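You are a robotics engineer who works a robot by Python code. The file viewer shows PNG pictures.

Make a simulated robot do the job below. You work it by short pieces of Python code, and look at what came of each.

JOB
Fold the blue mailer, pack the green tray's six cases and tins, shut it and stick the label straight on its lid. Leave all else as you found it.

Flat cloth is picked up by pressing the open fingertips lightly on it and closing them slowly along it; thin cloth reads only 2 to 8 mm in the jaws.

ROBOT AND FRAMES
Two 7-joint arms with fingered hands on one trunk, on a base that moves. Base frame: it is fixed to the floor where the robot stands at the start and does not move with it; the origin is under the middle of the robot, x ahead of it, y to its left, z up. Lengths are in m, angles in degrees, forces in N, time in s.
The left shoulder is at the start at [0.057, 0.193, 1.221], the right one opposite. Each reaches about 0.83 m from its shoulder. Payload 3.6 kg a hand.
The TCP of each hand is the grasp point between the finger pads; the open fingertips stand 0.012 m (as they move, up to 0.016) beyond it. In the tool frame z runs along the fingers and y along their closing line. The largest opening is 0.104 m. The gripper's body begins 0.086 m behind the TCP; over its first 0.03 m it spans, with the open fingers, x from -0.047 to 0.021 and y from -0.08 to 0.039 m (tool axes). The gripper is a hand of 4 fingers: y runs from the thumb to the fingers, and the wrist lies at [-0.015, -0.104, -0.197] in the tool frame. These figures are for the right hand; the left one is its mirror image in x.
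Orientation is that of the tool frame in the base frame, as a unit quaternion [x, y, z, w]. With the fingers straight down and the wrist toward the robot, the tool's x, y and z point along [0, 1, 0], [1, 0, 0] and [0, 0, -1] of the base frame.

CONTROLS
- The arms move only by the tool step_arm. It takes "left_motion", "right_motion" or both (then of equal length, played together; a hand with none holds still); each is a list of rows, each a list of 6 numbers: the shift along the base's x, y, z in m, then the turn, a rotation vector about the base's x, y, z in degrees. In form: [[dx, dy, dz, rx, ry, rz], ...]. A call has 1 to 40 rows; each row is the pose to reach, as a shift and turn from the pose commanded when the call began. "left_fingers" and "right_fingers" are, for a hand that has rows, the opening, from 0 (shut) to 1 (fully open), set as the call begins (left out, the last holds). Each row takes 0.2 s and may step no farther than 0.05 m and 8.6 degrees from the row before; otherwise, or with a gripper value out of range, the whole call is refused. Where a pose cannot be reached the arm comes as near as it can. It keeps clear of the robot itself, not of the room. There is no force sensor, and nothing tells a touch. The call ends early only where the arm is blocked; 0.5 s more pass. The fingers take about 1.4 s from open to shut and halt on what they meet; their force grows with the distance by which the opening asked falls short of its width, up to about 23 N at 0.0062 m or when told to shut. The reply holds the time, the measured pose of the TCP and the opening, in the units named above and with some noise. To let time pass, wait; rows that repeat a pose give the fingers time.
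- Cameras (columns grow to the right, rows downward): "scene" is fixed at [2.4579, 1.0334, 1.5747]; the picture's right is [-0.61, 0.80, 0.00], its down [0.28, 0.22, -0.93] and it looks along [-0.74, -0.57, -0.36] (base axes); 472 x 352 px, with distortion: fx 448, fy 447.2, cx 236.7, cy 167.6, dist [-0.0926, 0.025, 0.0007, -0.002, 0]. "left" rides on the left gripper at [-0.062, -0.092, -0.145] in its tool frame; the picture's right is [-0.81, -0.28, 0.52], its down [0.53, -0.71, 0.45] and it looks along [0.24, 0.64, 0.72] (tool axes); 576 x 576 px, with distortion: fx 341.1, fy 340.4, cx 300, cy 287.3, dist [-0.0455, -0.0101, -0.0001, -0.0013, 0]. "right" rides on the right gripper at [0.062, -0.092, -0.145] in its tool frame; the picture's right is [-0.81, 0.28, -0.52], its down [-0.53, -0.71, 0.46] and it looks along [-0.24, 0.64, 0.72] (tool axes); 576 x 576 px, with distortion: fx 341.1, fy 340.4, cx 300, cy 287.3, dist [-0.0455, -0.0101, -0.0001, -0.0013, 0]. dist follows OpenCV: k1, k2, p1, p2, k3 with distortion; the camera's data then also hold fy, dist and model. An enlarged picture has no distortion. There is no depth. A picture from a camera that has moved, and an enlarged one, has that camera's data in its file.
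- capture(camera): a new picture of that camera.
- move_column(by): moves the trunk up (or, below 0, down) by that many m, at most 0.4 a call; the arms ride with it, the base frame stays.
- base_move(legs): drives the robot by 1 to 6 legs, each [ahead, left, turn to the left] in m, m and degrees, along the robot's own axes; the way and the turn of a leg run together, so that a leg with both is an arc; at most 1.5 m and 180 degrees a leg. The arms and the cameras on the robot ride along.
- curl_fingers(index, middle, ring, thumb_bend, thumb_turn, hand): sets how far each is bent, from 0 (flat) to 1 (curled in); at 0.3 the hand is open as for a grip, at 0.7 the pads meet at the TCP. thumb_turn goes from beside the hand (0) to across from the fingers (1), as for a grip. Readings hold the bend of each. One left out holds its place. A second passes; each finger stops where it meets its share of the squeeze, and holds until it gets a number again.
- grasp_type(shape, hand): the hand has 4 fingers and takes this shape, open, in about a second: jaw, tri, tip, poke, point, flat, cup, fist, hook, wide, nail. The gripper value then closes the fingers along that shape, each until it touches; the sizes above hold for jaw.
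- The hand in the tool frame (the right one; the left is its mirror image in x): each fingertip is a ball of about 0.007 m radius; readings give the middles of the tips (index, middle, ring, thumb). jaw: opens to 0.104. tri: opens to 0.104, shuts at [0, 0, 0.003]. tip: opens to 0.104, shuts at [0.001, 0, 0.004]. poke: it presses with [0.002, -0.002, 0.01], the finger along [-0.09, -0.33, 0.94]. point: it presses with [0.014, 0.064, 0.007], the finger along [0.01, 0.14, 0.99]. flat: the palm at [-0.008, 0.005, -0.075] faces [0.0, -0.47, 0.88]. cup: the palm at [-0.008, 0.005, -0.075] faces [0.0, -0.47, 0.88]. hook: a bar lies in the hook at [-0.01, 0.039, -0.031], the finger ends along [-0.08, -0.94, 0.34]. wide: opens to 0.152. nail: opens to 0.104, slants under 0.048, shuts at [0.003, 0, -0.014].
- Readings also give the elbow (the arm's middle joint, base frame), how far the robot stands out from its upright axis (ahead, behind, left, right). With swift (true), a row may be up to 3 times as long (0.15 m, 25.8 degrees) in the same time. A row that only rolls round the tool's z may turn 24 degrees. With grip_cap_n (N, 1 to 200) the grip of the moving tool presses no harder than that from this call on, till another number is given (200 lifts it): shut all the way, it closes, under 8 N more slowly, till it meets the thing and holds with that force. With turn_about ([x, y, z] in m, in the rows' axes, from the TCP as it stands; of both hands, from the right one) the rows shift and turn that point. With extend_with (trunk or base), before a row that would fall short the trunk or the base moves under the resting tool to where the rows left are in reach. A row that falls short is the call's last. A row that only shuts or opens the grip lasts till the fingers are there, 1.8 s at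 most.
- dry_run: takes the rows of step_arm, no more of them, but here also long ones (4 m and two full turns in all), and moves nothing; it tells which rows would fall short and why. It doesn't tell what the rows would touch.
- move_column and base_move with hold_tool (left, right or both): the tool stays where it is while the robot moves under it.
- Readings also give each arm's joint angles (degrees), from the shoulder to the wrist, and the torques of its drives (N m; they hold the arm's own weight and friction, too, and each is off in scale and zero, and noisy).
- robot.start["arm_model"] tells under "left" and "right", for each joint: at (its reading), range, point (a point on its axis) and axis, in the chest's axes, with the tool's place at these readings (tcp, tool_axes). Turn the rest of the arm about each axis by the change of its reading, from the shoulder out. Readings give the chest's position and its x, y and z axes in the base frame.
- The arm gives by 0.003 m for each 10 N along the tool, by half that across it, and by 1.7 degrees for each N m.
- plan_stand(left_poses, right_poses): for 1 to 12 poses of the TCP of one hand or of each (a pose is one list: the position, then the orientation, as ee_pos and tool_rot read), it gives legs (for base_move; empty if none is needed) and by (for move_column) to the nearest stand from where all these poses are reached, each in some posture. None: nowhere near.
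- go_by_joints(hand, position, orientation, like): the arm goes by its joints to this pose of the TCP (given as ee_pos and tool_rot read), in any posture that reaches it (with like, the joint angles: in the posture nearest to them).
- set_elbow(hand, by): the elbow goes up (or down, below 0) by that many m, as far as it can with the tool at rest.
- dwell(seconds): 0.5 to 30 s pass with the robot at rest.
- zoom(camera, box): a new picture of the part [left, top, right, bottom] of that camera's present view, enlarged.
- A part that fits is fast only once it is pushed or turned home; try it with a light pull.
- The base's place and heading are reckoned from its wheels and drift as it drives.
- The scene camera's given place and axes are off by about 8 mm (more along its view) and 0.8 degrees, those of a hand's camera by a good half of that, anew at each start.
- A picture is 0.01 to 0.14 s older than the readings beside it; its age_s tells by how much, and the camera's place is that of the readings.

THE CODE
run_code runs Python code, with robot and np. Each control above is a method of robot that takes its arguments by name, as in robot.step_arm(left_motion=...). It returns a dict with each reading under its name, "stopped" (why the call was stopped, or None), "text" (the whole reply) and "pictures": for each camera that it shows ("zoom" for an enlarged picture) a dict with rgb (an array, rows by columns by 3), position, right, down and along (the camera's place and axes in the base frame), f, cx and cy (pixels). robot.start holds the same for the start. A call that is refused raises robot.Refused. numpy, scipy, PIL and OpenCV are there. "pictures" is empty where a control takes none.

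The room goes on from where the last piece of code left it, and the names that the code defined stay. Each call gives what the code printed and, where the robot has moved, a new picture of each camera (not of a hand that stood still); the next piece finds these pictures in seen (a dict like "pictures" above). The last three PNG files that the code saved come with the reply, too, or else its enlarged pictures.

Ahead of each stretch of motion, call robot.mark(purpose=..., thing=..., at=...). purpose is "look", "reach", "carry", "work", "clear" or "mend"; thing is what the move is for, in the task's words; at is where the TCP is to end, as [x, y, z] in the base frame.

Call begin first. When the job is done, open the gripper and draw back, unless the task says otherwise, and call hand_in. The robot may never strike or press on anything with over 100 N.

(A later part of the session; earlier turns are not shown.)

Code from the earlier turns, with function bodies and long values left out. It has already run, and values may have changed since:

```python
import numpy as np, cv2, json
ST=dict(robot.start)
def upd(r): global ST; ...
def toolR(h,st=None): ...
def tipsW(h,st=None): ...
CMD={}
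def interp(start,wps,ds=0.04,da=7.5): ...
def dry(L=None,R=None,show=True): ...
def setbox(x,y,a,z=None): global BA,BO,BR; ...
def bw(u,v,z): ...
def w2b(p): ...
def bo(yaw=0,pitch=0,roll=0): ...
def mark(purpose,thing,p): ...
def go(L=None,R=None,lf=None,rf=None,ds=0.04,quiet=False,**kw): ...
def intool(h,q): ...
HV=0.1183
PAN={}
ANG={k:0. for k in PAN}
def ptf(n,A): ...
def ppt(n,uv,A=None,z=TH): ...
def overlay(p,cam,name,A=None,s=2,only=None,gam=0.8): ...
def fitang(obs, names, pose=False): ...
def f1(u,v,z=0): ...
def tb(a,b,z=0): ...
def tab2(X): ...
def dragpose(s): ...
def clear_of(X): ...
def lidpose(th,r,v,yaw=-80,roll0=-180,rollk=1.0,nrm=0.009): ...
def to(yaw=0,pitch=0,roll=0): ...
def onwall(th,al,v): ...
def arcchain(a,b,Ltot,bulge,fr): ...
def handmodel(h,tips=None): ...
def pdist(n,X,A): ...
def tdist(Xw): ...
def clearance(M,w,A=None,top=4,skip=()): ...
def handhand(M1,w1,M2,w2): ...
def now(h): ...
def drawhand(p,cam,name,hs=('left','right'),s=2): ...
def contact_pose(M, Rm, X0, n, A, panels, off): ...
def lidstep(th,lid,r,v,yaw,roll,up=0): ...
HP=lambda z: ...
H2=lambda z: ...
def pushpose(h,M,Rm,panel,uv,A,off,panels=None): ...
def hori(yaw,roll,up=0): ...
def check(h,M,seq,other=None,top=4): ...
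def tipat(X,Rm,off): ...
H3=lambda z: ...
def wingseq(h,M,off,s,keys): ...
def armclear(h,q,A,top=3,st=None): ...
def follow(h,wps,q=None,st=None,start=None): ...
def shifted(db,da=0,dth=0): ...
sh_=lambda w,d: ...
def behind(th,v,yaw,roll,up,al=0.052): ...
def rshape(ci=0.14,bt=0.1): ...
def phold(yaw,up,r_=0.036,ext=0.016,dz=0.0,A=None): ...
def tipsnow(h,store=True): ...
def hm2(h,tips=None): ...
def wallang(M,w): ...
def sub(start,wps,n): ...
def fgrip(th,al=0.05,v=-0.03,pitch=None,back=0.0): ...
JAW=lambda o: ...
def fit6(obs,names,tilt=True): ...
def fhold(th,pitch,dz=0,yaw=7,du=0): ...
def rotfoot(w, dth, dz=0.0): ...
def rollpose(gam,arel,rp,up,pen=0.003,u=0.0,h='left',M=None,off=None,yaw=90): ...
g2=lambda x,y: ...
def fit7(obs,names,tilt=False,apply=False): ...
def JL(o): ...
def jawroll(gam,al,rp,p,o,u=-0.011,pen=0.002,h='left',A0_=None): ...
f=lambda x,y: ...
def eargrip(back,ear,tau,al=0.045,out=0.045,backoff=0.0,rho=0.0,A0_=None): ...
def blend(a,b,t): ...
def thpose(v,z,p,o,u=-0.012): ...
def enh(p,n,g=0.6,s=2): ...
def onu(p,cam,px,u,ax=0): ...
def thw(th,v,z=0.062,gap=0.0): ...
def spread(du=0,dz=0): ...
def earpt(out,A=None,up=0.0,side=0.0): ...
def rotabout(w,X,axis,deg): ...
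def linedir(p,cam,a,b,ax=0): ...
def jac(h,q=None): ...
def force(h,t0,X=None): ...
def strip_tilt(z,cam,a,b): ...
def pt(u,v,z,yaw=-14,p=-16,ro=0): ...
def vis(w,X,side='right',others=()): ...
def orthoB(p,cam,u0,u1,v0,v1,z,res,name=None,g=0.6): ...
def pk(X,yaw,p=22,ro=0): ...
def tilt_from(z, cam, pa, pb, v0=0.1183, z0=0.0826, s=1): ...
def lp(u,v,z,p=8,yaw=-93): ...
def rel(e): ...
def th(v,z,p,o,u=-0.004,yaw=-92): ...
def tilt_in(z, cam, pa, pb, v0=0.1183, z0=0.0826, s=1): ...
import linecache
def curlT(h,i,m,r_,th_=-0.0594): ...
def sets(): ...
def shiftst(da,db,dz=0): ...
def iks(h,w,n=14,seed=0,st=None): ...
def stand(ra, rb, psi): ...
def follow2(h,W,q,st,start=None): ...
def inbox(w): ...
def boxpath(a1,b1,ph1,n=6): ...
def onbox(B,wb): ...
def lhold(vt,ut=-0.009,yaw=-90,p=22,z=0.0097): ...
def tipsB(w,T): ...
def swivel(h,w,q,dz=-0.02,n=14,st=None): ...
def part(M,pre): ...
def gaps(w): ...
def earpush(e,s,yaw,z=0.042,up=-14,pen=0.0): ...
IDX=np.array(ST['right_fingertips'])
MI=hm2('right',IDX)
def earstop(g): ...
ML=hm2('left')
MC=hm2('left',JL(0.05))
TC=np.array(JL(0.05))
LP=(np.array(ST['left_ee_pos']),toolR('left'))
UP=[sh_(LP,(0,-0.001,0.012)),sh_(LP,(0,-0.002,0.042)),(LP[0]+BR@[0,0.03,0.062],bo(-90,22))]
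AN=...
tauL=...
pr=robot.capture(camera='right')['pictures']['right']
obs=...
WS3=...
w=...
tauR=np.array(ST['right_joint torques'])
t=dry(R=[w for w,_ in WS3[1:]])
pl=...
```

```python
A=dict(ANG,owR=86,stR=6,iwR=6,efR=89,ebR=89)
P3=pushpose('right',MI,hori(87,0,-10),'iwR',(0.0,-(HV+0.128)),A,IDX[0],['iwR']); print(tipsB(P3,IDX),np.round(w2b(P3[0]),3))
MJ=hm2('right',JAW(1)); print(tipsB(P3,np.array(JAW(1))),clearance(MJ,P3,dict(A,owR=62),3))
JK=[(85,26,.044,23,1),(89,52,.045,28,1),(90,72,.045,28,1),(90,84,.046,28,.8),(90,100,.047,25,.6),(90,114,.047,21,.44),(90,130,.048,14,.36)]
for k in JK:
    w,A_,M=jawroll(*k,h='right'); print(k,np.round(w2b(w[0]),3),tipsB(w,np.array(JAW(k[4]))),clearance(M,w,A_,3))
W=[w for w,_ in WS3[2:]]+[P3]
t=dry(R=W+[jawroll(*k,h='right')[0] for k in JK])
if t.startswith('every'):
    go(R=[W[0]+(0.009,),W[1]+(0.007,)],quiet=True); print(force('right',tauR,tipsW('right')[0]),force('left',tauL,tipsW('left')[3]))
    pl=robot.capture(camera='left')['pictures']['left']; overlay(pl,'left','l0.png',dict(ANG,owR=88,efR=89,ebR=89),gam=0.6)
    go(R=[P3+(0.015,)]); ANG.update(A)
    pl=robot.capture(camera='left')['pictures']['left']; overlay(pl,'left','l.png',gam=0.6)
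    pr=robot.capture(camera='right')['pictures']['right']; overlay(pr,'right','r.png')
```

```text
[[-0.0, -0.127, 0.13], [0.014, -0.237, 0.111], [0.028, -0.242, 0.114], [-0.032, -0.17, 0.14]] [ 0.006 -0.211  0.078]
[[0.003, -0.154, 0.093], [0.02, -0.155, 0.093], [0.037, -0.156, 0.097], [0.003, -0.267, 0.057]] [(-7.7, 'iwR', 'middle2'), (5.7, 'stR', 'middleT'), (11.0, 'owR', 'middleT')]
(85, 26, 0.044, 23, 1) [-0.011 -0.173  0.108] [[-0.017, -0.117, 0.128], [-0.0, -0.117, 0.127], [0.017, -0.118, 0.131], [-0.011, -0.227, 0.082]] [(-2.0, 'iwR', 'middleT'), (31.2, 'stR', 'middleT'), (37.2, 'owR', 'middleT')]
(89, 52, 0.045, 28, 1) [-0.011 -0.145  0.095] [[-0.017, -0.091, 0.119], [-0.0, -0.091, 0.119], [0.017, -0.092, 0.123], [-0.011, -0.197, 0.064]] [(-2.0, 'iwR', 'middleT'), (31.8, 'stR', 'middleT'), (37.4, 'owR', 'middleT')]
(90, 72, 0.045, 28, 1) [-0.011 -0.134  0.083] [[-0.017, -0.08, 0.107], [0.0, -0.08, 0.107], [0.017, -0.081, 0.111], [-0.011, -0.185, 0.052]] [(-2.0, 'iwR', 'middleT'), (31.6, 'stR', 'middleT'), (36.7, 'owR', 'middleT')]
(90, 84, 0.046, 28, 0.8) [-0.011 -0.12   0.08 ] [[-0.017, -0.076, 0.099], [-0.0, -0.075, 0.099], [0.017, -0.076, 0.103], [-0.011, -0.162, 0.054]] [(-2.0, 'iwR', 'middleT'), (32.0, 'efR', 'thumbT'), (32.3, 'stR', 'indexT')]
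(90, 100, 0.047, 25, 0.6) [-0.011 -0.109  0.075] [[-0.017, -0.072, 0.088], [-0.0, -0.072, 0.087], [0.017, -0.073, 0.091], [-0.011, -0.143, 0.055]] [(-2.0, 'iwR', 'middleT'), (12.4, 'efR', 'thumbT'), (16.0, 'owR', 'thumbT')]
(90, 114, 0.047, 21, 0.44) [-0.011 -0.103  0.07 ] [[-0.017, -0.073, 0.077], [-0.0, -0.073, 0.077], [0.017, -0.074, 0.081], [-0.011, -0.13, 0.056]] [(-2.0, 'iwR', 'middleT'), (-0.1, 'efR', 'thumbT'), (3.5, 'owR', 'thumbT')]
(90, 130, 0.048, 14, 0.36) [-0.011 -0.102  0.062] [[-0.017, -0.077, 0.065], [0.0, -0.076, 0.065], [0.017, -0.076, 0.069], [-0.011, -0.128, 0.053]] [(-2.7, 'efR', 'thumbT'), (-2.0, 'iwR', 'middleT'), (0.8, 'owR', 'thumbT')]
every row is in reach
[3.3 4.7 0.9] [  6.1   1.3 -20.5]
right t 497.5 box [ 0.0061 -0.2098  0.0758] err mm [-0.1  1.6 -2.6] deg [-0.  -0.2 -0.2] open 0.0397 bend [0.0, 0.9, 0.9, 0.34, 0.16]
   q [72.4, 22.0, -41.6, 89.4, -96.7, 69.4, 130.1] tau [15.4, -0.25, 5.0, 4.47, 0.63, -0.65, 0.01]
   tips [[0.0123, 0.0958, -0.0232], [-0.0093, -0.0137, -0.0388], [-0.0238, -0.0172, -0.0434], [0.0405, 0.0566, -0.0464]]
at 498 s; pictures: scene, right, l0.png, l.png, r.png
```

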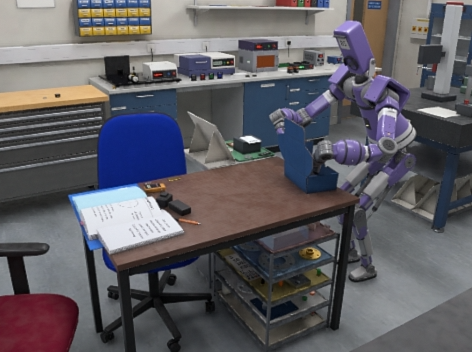

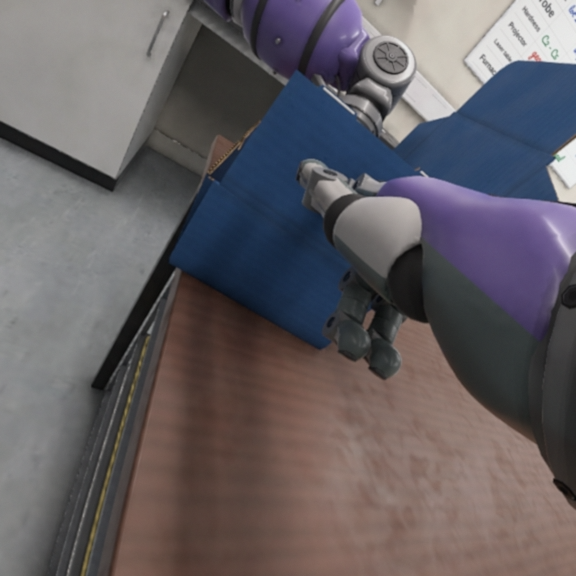

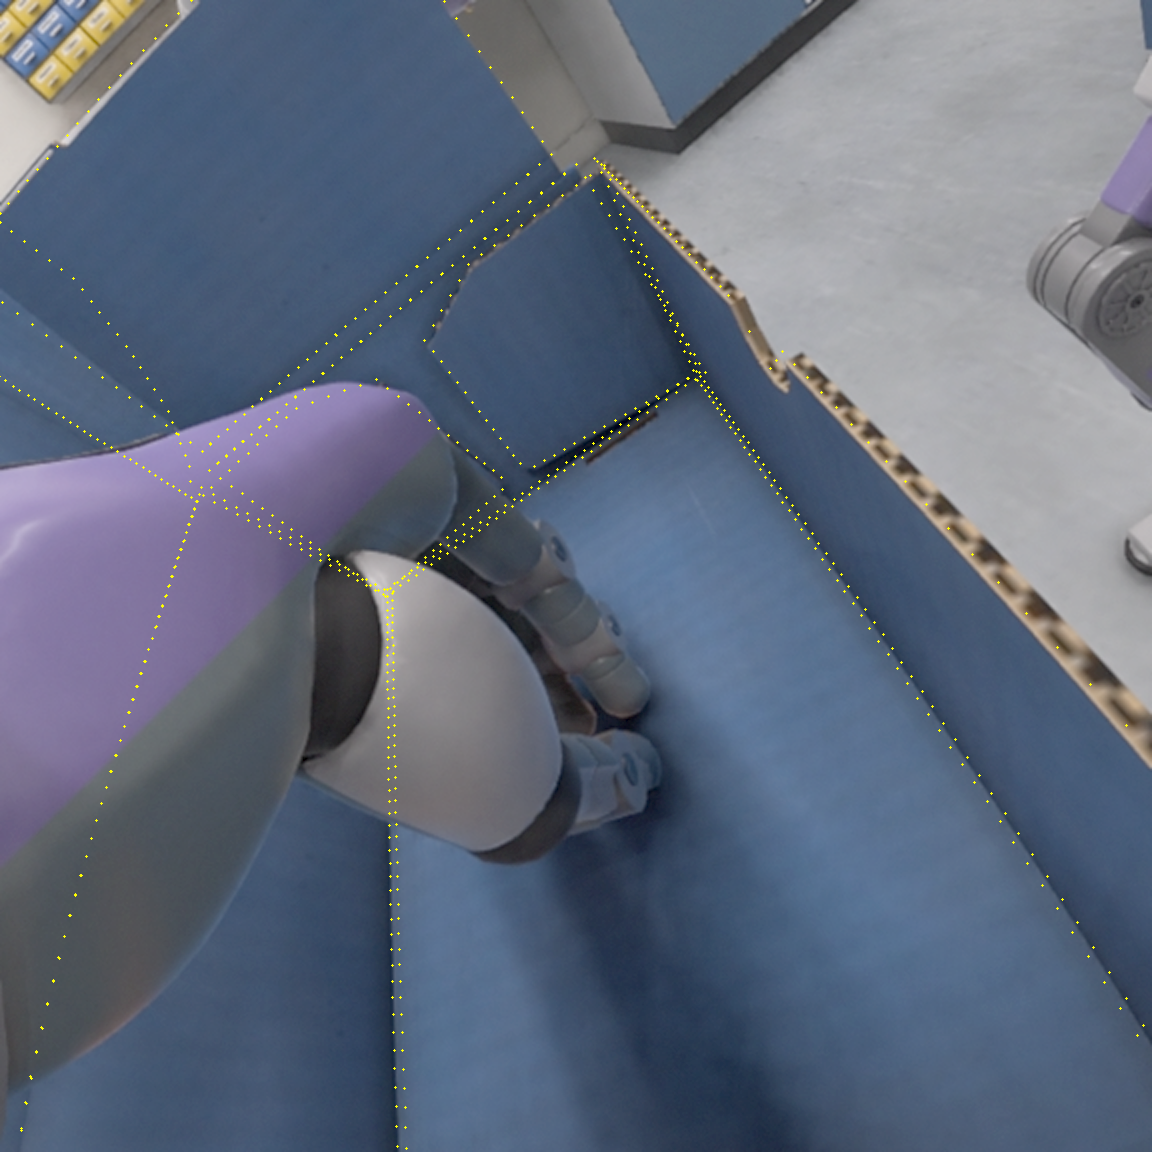

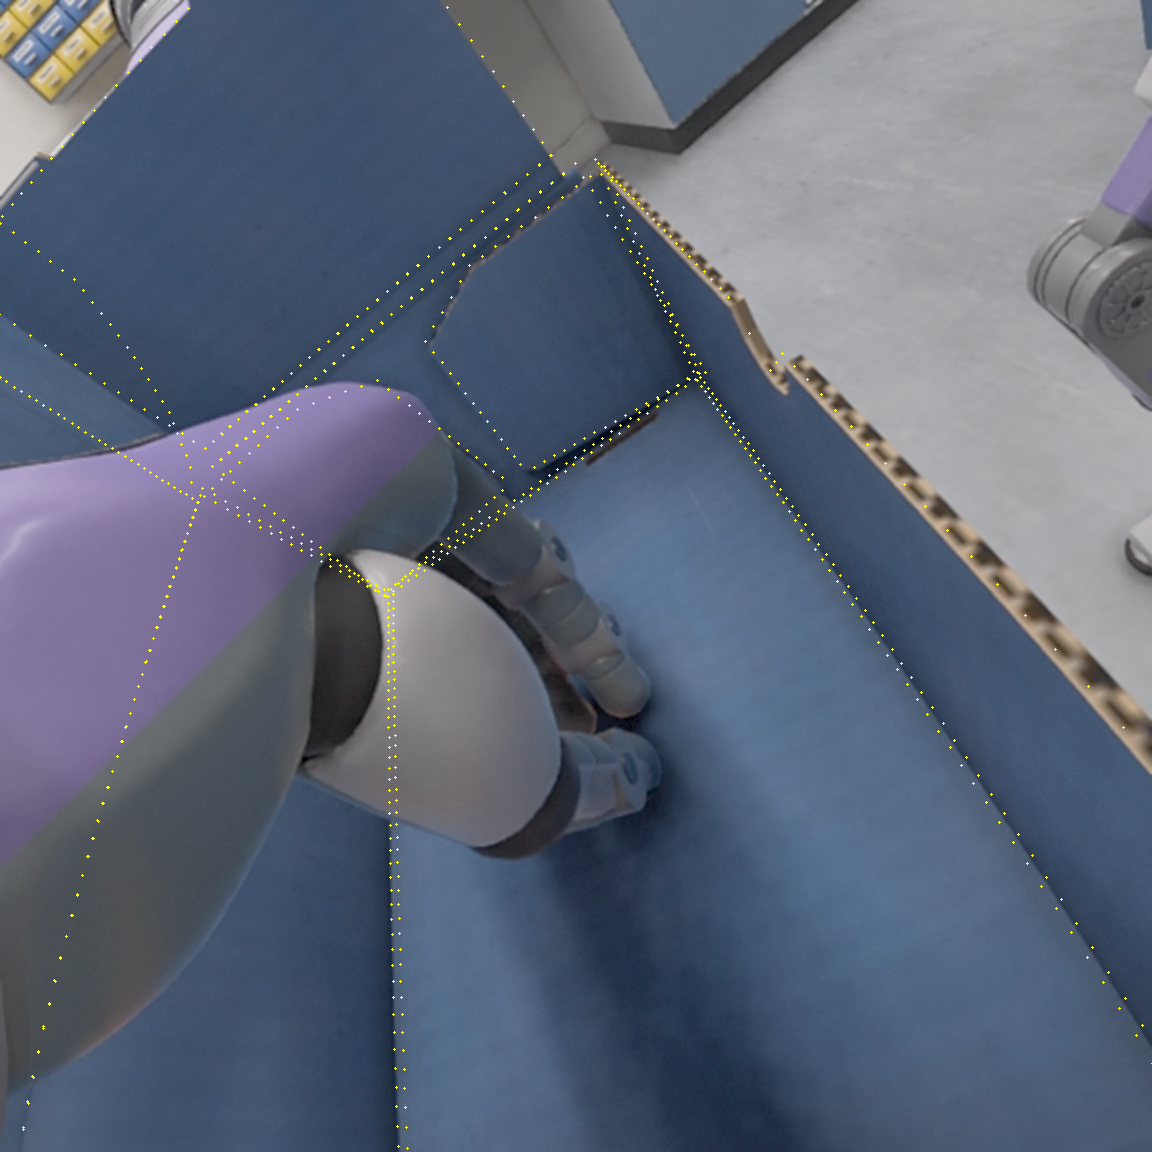

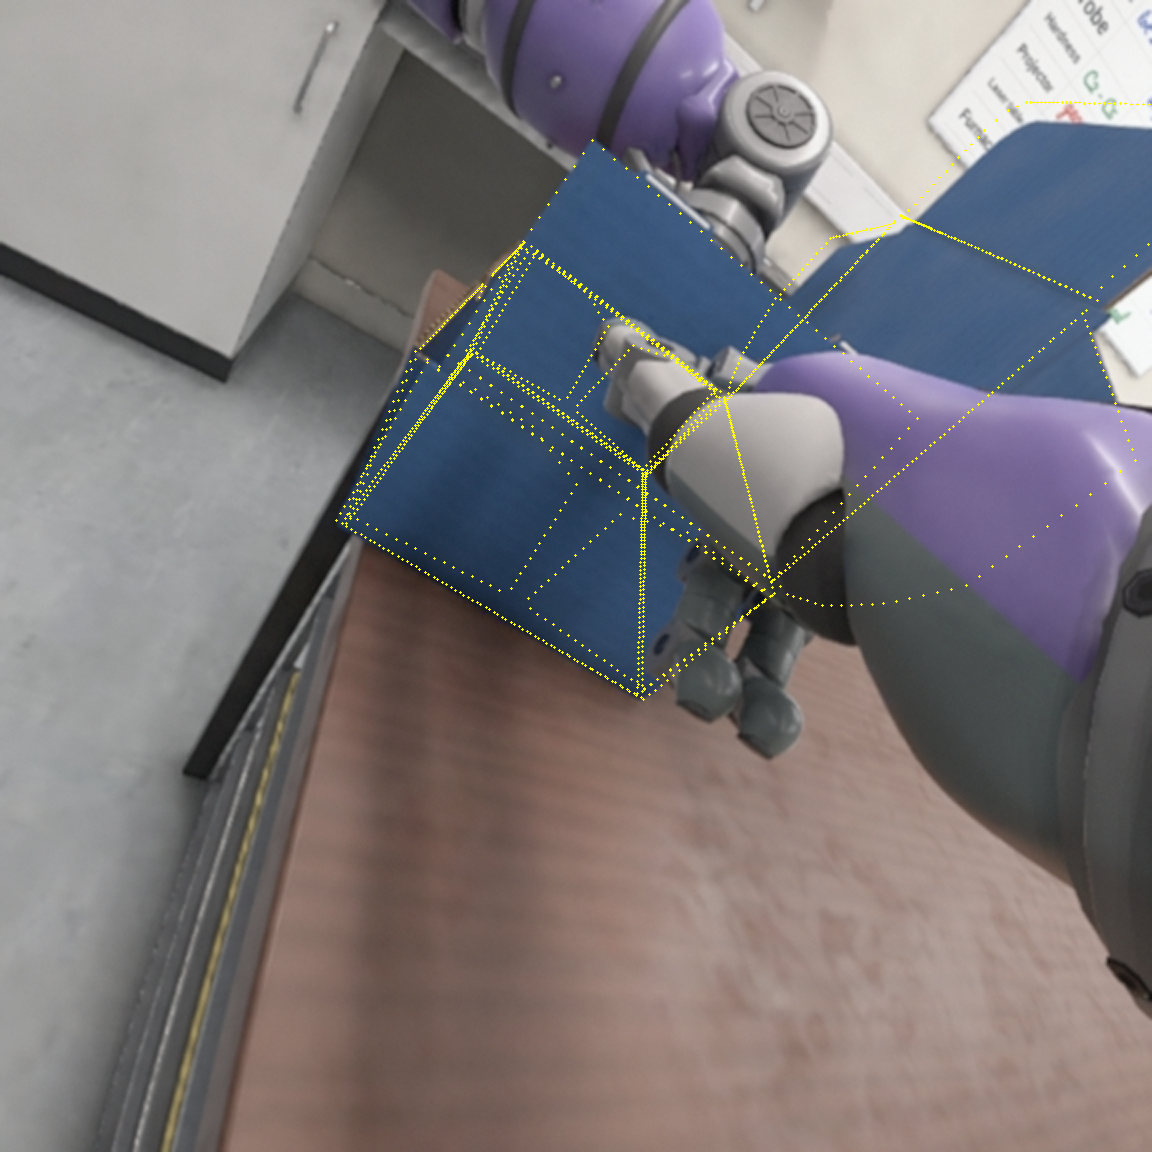

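```python
ML=hm2('left'); LP=(np.array(ST['left_ee_pos']),toolR('left')); XT=tipsW('left')[[0,1,3]].mean(0); print(np.round(w2b(tipsW('left')),4).tolist())
def cl_iw(M,w,al):
    A=dict(ANG,owR=90,stR=al/2,iwR=al/2); X=w2b(M[1]@w[1].T+w[0]); d=pdist('iwR',X,A)-M[2]-0.003; i=np.argmin(d); return (round(d[i]*1000),M[0][i])
ax=-LP[1][:,0]*np.sign((BR@[1,0,0])@LP[1][:,0])
for dp,dv in[(0,0),(8,0),(12,0),(0,0.025),(0,0.035)]:
    w=sh_(rotabout(LP,XT,ax,dp),(0,dv,0)); q=follow('left',[w])[0][0]
    print(dp,dv,[cl_iw(ML,w,al) for al in(75,90,105,120,135)],clearance(ML,w,ANG,3,skip=('base',)),armclear('left',q,ANG,1)[0])
```

```text
[[-0.0158, -0.0035, 0.0122], [0.0016, -0.0026, 0.0128], [0.019, -0.0038, 0.0161], [-0.0092, 0.0155, 0.0109]]
0 0 [(15, 'palm'), (0, 'middle1'), (-5, 'middle2'), (1, 'middle4'), (16, 'middle5')] [(3.9, 'table', 'thumbT'), (26.1, 'dfL', 'wrist'), (29.2, 'stL', 'ringw')] [(31, 'dfL', 9)]
8 0 [(21, 'middle1'), (7, 'middle2'), (1, 'middle3'), (6, 'middle4'), (21, 'middle5')] [(2.2, 'table', 'thumbT'), (11.2, 'stL', 'ringw'), (12.1, 'iwL', 'ringw')] [(30, 'dfL', 9)]
12 0 [(24, 'middle1'), (9, 'middle2'), (4, 'middle3'), (9, 'middle4'), (23, 'middle5')] [(1.3, 'table', 'thumbT'), (2.5, 'stL', 'ringw'), (3.7, 'iwL', 'ringw')] [(29, 'dfL', 9)]
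0 0.025 [(35, 'middle1'), (22, 'middle2'), (19, 'middle3'), (26, 'middle4'), (40, 'middle4')] [(3.9, 'table', 'thumbT'), (20.5, 'stL', 'ringw'), (21.8, 'iwL', 'ringw')] [(30, 'dfL', 9)]
0 0.035 [(43, 'middle1'), (31, 'middle2'), (29, 'middle3'), (36, 'middle4'), (49, 'middle4')] [(3.9, 'table', 'thumbT'), (19.4, 'iwL', 'thumb2'), (19.7, 'stL', 'ringw')] [(30, 'dfL', 9)]
at 498 s; pictures: none, as the robot has not moved
```

```python
mark('reach','blue mailer right inner wall',jawroll(85,26,.044,23,1,h='right')[0][0])
upd(robot.grasp_type(shape='jaw',hand='right')); print(ST['right_fingertips'])
c=CMD['left']; W=[sh_(c,(0,0.002,0.013)),sh_(c,(0,0.023,0.014)),sh_(c,(0,0.025,0.0))]
mark('reach','blue mailer floor',W[-1][0])
go(L=[W[0]+(0.008,),W[1]+(0.012,),W[2]+(0.006,)]); print(np.round(w2b(tipsW('left')),4).tolist(),force('left',tauL,tipsW('left')[3]),ST['right_fingertips'])
ANG.update(owR=66,stR=2,iwR=2)
pl=robot.capture(camera='left')['pictures']['left']; overlay(pl,'left','l.png',gam=0.6)
pr=robot.capture(camera='right')['pictures']['right']; overlay(pr,'right','r.png')
```

```text
[[0.0052, 0.0602, 0.002], [-0.011, 0.0552, 0.0036], [-0.0273, 0.0532, 0.0013], [0.0089, -0.0523, 0.0044]]
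left t 500.5 box [-0.0085  0.0376  0.0159] err mm [ 2.1  4.  10.5] deg [ 0.5 -0.2  0.2] open 0.0064 bend [0.68, 0.69, 0.68, 0.67, 1.0]
   q [60.4, 46.9, -22.3, 79.2, -88.0, 87.8, 99.7] tau [1.62, 1.96, -1.38, 1.5, -0.12, -0.19, -0.04]
   tips [[-0.0065, 0.0096, 0.0036], [0.0109, 0.0089, 0.0029], [0.0283, 0.0105, -0.0003], [0.0012, -0.012, 0.0031]]
[[-0.0149, 0.0277, 0.013], [0.0025, 0.0286, 0.0137], [0.0198, 0.0274, 0.0171], [-0.0074, 0.0493, 0.0119]] [ -0.3  -8.6 -19.1] [[0.0062, 0.0579, 0.0023], [-0.0107, 0.0596, 0.0035], [-0.0278, 0.0598, -0.0003], [0.0002, -0.0595, 0.0021]]
at 501 s; pictures: scene, right, left, l.png, r.png
```

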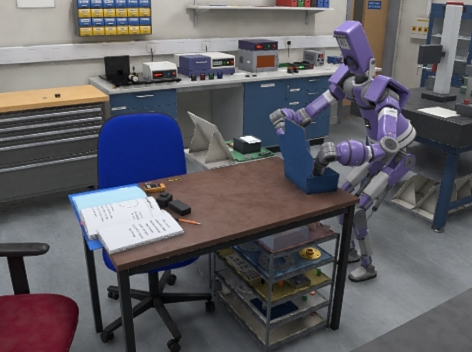

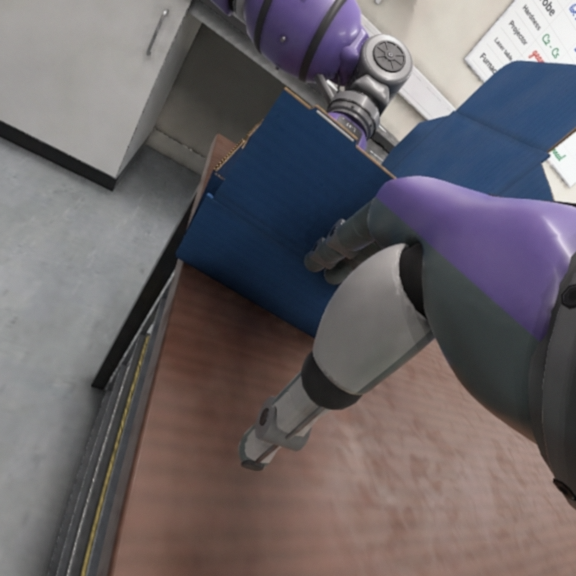

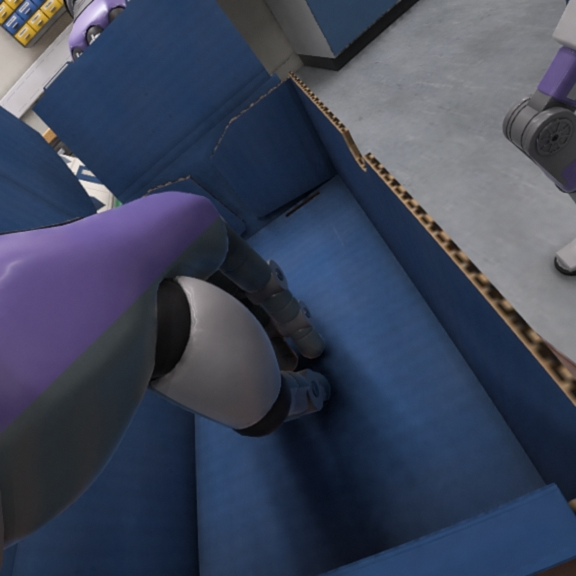

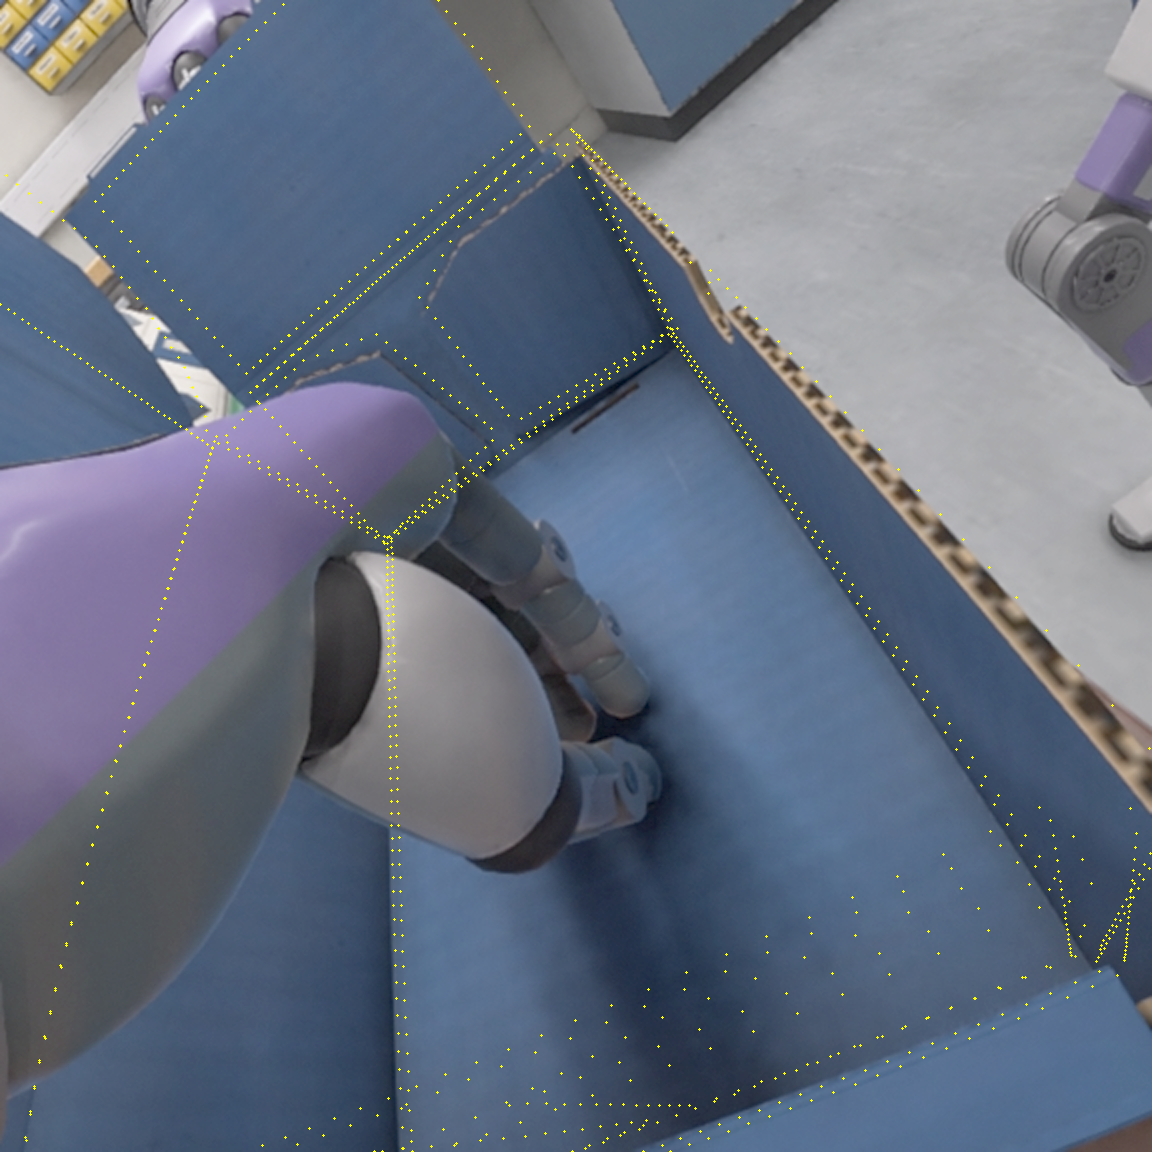

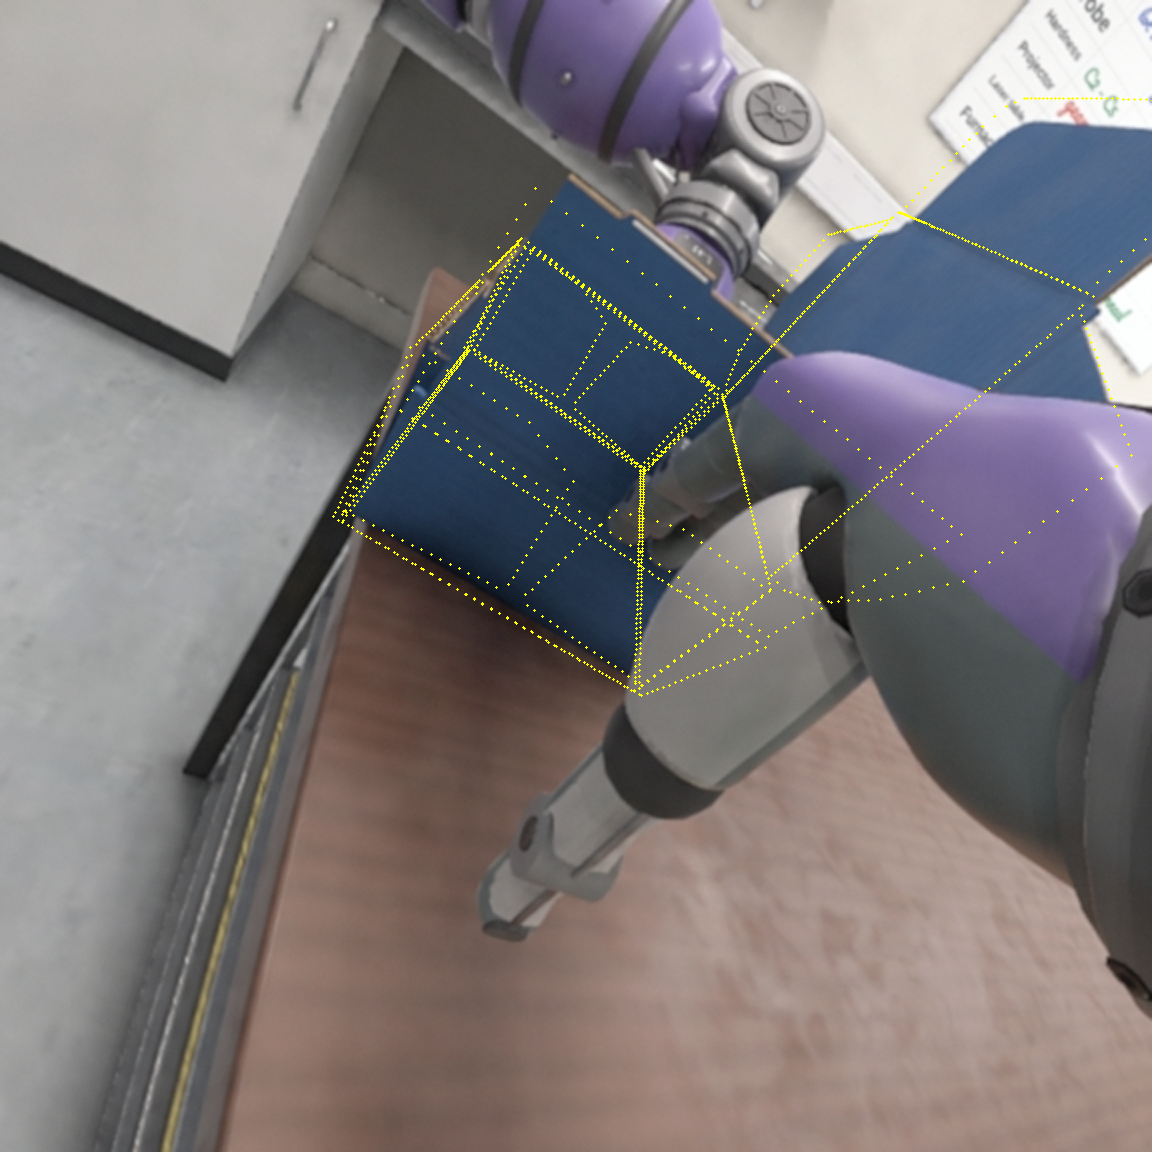

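```python
obs=[(pl,'left','iwR',(0.0712,-0.2857),f(66,214)),(pr,'right','iwR',(-0.0712,-0.2857),f(569,177)),(pr,'right','owR',(-0.078,-0.2005),f(414,386)),(pr,'right','owR',(-0.078,-0.1183),f(353,517)),(pl,'left','base',(-0.0265,-0.1118,0.0027),f(573,432)),(pl,'left','base',(-0.0547,-0.1118,0.0027),f(637,385)),(pl,'left','front',(-0.1577,-0.1153),f(582,150)),(pl,'left','efR',(-0.14,-0.1878),f(429,308)),(pl,'left','ebR',(0.14,-0.1878),f(381,352))]
fit7(obs,['owR','aR','front','efR','ebR'],apply=True)
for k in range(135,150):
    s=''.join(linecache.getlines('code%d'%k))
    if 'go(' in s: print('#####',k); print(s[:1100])
```

```text
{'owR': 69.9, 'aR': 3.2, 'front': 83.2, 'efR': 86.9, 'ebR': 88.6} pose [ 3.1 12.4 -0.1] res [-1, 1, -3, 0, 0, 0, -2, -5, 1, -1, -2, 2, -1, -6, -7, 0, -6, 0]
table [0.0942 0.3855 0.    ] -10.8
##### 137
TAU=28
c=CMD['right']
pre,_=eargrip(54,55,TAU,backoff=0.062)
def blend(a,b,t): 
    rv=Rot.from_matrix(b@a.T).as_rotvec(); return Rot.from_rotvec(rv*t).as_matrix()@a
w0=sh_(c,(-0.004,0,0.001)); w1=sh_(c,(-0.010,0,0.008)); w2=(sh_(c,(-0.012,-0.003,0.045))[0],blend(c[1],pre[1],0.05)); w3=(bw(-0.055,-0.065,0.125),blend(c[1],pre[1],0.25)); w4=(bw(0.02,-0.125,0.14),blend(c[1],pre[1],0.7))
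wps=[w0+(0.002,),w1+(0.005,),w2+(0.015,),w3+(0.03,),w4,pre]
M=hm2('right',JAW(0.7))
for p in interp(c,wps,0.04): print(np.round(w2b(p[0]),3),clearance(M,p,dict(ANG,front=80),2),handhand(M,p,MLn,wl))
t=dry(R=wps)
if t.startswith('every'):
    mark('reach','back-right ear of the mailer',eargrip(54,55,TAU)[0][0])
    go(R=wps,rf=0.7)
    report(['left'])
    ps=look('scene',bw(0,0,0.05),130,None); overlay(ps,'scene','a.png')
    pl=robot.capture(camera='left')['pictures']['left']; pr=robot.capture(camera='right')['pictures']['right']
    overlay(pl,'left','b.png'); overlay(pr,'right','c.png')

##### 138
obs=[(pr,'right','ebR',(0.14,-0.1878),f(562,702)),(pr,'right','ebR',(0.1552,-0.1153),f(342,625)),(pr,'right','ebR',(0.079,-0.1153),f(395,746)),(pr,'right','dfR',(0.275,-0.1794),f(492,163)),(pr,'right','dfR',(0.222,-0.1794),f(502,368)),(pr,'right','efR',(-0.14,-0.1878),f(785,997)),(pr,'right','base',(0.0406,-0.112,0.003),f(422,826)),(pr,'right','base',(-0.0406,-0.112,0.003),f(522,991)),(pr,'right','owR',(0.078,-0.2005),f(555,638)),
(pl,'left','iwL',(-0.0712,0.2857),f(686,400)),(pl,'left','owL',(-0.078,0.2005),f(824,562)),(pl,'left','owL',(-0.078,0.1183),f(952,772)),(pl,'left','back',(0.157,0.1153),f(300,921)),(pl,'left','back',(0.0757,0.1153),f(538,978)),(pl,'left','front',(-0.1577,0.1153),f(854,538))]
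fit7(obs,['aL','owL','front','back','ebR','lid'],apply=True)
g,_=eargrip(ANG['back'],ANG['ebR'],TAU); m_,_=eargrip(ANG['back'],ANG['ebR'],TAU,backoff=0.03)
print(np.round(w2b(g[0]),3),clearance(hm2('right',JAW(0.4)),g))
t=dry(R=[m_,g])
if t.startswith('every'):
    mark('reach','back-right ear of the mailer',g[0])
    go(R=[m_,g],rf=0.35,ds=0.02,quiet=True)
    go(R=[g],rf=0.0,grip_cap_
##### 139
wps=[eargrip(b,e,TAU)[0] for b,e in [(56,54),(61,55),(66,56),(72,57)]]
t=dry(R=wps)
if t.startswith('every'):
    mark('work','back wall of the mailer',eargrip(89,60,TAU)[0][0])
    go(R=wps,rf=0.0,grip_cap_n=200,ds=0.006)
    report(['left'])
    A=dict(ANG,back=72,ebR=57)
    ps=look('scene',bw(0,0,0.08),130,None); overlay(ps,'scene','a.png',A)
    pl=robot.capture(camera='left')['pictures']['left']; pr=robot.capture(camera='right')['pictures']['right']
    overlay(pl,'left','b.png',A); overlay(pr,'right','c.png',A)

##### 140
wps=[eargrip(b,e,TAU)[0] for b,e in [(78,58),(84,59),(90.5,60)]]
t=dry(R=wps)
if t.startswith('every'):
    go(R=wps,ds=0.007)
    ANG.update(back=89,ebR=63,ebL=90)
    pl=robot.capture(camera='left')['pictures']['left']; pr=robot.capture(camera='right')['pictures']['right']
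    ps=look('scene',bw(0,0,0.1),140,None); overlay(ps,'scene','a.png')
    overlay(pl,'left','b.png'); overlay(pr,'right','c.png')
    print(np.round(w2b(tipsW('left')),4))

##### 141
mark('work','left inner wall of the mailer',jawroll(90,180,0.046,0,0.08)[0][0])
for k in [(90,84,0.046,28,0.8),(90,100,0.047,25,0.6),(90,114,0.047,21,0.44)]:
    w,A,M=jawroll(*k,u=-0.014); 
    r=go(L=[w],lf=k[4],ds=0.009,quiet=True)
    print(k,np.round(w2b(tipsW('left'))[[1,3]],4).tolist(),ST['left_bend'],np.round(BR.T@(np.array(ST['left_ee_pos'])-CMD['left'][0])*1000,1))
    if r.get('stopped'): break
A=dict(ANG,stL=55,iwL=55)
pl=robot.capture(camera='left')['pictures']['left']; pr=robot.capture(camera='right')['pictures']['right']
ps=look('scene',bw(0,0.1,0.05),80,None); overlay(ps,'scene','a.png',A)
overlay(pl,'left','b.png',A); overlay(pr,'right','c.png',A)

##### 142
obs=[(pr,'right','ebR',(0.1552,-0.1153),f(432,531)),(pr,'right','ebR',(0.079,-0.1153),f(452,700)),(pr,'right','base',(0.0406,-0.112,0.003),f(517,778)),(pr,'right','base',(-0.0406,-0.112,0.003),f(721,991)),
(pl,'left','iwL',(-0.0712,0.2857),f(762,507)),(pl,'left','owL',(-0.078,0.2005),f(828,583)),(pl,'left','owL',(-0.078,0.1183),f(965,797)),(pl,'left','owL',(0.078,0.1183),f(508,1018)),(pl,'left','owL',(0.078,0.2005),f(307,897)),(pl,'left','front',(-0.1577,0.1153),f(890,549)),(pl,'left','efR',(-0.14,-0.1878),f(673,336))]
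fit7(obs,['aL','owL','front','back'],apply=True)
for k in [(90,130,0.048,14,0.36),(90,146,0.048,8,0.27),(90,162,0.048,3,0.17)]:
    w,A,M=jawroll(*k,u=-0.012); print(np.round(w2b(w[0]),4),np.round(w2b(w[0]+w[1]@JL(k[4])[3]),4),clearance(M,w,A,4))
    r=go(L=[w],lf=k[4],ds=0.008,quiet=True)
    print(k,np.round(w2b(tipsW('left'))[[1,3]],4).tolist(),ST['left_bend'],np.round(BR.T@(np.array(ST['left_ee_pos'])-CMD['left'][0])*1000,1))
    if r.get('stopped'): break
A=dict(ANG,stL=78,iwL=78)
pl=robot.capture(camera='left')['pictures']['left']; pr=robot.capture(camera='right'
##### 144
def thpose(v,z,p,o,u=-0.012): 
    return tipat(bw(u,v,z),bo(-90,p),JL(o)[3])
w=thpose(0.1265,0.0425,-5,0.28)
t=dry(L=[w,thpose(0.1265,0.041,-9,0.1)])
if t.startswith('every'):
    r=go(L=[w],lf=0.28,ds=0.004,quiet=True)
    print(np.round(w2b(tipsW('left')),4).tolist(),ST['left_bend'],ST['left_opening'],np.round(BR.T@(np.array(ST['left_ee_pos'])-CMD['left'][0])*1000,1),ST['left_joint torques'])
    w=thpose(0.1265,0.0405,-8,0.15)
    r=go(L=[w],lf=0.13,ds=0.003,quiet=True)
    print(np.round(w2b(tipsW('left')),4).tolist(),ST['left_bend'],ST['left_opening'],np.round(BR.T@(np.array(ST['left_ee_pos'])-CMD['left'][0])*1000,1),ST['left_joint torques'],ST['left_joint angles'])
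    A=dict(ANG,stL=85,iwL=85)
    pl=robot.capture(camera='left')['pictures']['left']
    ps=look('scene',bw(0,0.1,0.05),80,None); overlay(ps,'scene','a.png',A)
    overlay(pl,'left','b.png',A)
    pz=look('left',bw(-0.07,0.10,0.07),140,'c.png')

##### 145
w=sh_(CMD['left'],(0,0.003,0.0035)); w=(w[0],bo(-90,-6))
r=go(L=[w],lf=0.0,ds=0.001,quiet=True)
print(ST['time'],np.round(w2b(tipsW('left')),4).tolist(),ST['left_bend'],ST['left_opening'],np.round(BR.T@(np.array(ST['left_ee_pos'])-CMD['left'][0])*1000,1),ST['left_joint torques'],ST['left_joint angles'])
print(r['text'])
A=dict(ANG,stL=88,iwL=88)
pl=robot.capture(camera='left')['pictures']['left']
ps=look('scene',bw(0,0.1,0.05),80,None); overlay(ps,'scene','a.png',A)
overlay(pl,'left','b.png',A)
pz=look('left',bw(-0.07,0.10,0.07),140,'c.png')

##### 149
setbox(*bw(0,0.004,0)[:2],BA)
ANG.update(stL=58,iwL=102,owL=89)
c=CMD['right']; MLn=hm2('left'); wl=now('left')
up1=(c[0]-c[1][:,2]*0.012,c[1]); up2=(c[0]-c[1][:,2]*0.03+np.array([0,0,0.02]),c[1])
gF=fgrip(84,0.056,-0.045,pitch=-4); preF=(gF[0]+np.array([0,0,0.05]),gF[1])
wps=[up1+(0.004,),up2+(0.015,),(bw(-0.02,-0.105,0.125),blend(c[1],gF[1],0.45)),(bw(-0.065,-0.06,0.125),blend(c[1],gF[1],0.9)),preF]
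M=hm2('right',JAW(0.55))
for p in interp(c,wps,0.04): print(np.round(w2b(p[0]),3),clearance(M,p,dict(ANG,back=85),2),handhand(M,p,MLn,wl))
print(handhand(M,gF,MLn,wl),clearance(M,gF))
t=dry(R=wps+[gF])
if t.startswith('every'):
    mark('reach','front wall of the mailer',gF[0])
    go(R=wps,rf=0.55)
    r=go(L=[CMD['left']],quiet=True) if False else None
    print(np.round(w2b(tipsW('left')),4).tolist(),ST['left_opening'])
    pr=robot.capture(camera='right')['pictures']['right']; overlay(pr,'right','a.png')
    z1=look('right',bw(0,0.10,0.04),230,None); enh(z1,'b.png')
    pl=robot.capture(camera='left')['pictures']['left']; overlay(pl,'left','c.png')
at 501 s; pictures: none, as the robot has not moved
```

```python
tipR=np.array(JAW(1))[1]
W=[tipat(bw(0.004,-0.148,0.116),bo(88,19),tipR)]+[jawroll(*k,h='right')[0] for k in[(85,26,.044,23,1),(89,40,.045,26,1),(89,52,.045,28,1),(90,72,.045,28,1)]]
ML=hm2('left'); LP=(np.array(ST['left_ee_pos']),toolR('left')); print([cl_iw(ML,LP,al) for al in(90,105,120)])
t=dry(R=W+[jawroll(*k,h='right')[0] for k in JK[3:]])
if t.startswith('every'):
    mark('work','blue mailer right inner wall',jawroll(90,170,0.048,5,0.1,h='right')[0][0])
    go(R=[w+(0.013,) for w in W],quiet=True)
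    for k in JK[3:6]:
        w,A_,M=jawroll(*k,h='right'); r=go(R=[w],rf=k[4],ds=0.009,quiet=True)
        print(k,np.round(w2b(tipsW('right'))[[1,3]],4).tolist(),ST['right_bend'],np.round(BR.T@(np.array(ST['right_ee_pos'])-CMD['right'][0])*1000,1))
        if r.get('stopped'): break
    ANG.update(owR=89,stR=56,iwR=56,efR=90,ebR=90)
    pl=robot.capture(camera='left')['pictures']['left']; overlay(pl,'left','l.png',gam=0.6)
    pr=robot.capture(camera='right')['pictures']['right']; overlay(pr,'right','r.png')
```

```text
[(16, 'middle2'), (13, 'middle3'), (19, 'middle4')]
every row is in reach
(90, 84, 0.046, 28, 0.8) [[0.0004, -0.0764, 0.0999], [-0.0108, -0.1635, 0.0541]] [0.35, 0.38, 0.38, 0.39, 0.98] [-0.  -1.   0.2]
(90, 100, 0.047, 25, 0.6) [[-0.0003, -0.0718, 0.0882], [-0.0116, -0.1477, 0.0534]] [0.45, 0.46, 0.46, 0.44, 0.99] [-0.8 -0.5  0.1]
(90, 114, 0.047, 21, 0.44) [[-0.0012, -0.0663, 0.0792], [-0.0121, -0.1331, 0.0546]] [0.48, 0.46, 0.52, 0.5, 1.0] [-0.8 -0.5 -0.3]
at 507 s; pictures: scene, right, left, l.png, r.png
```

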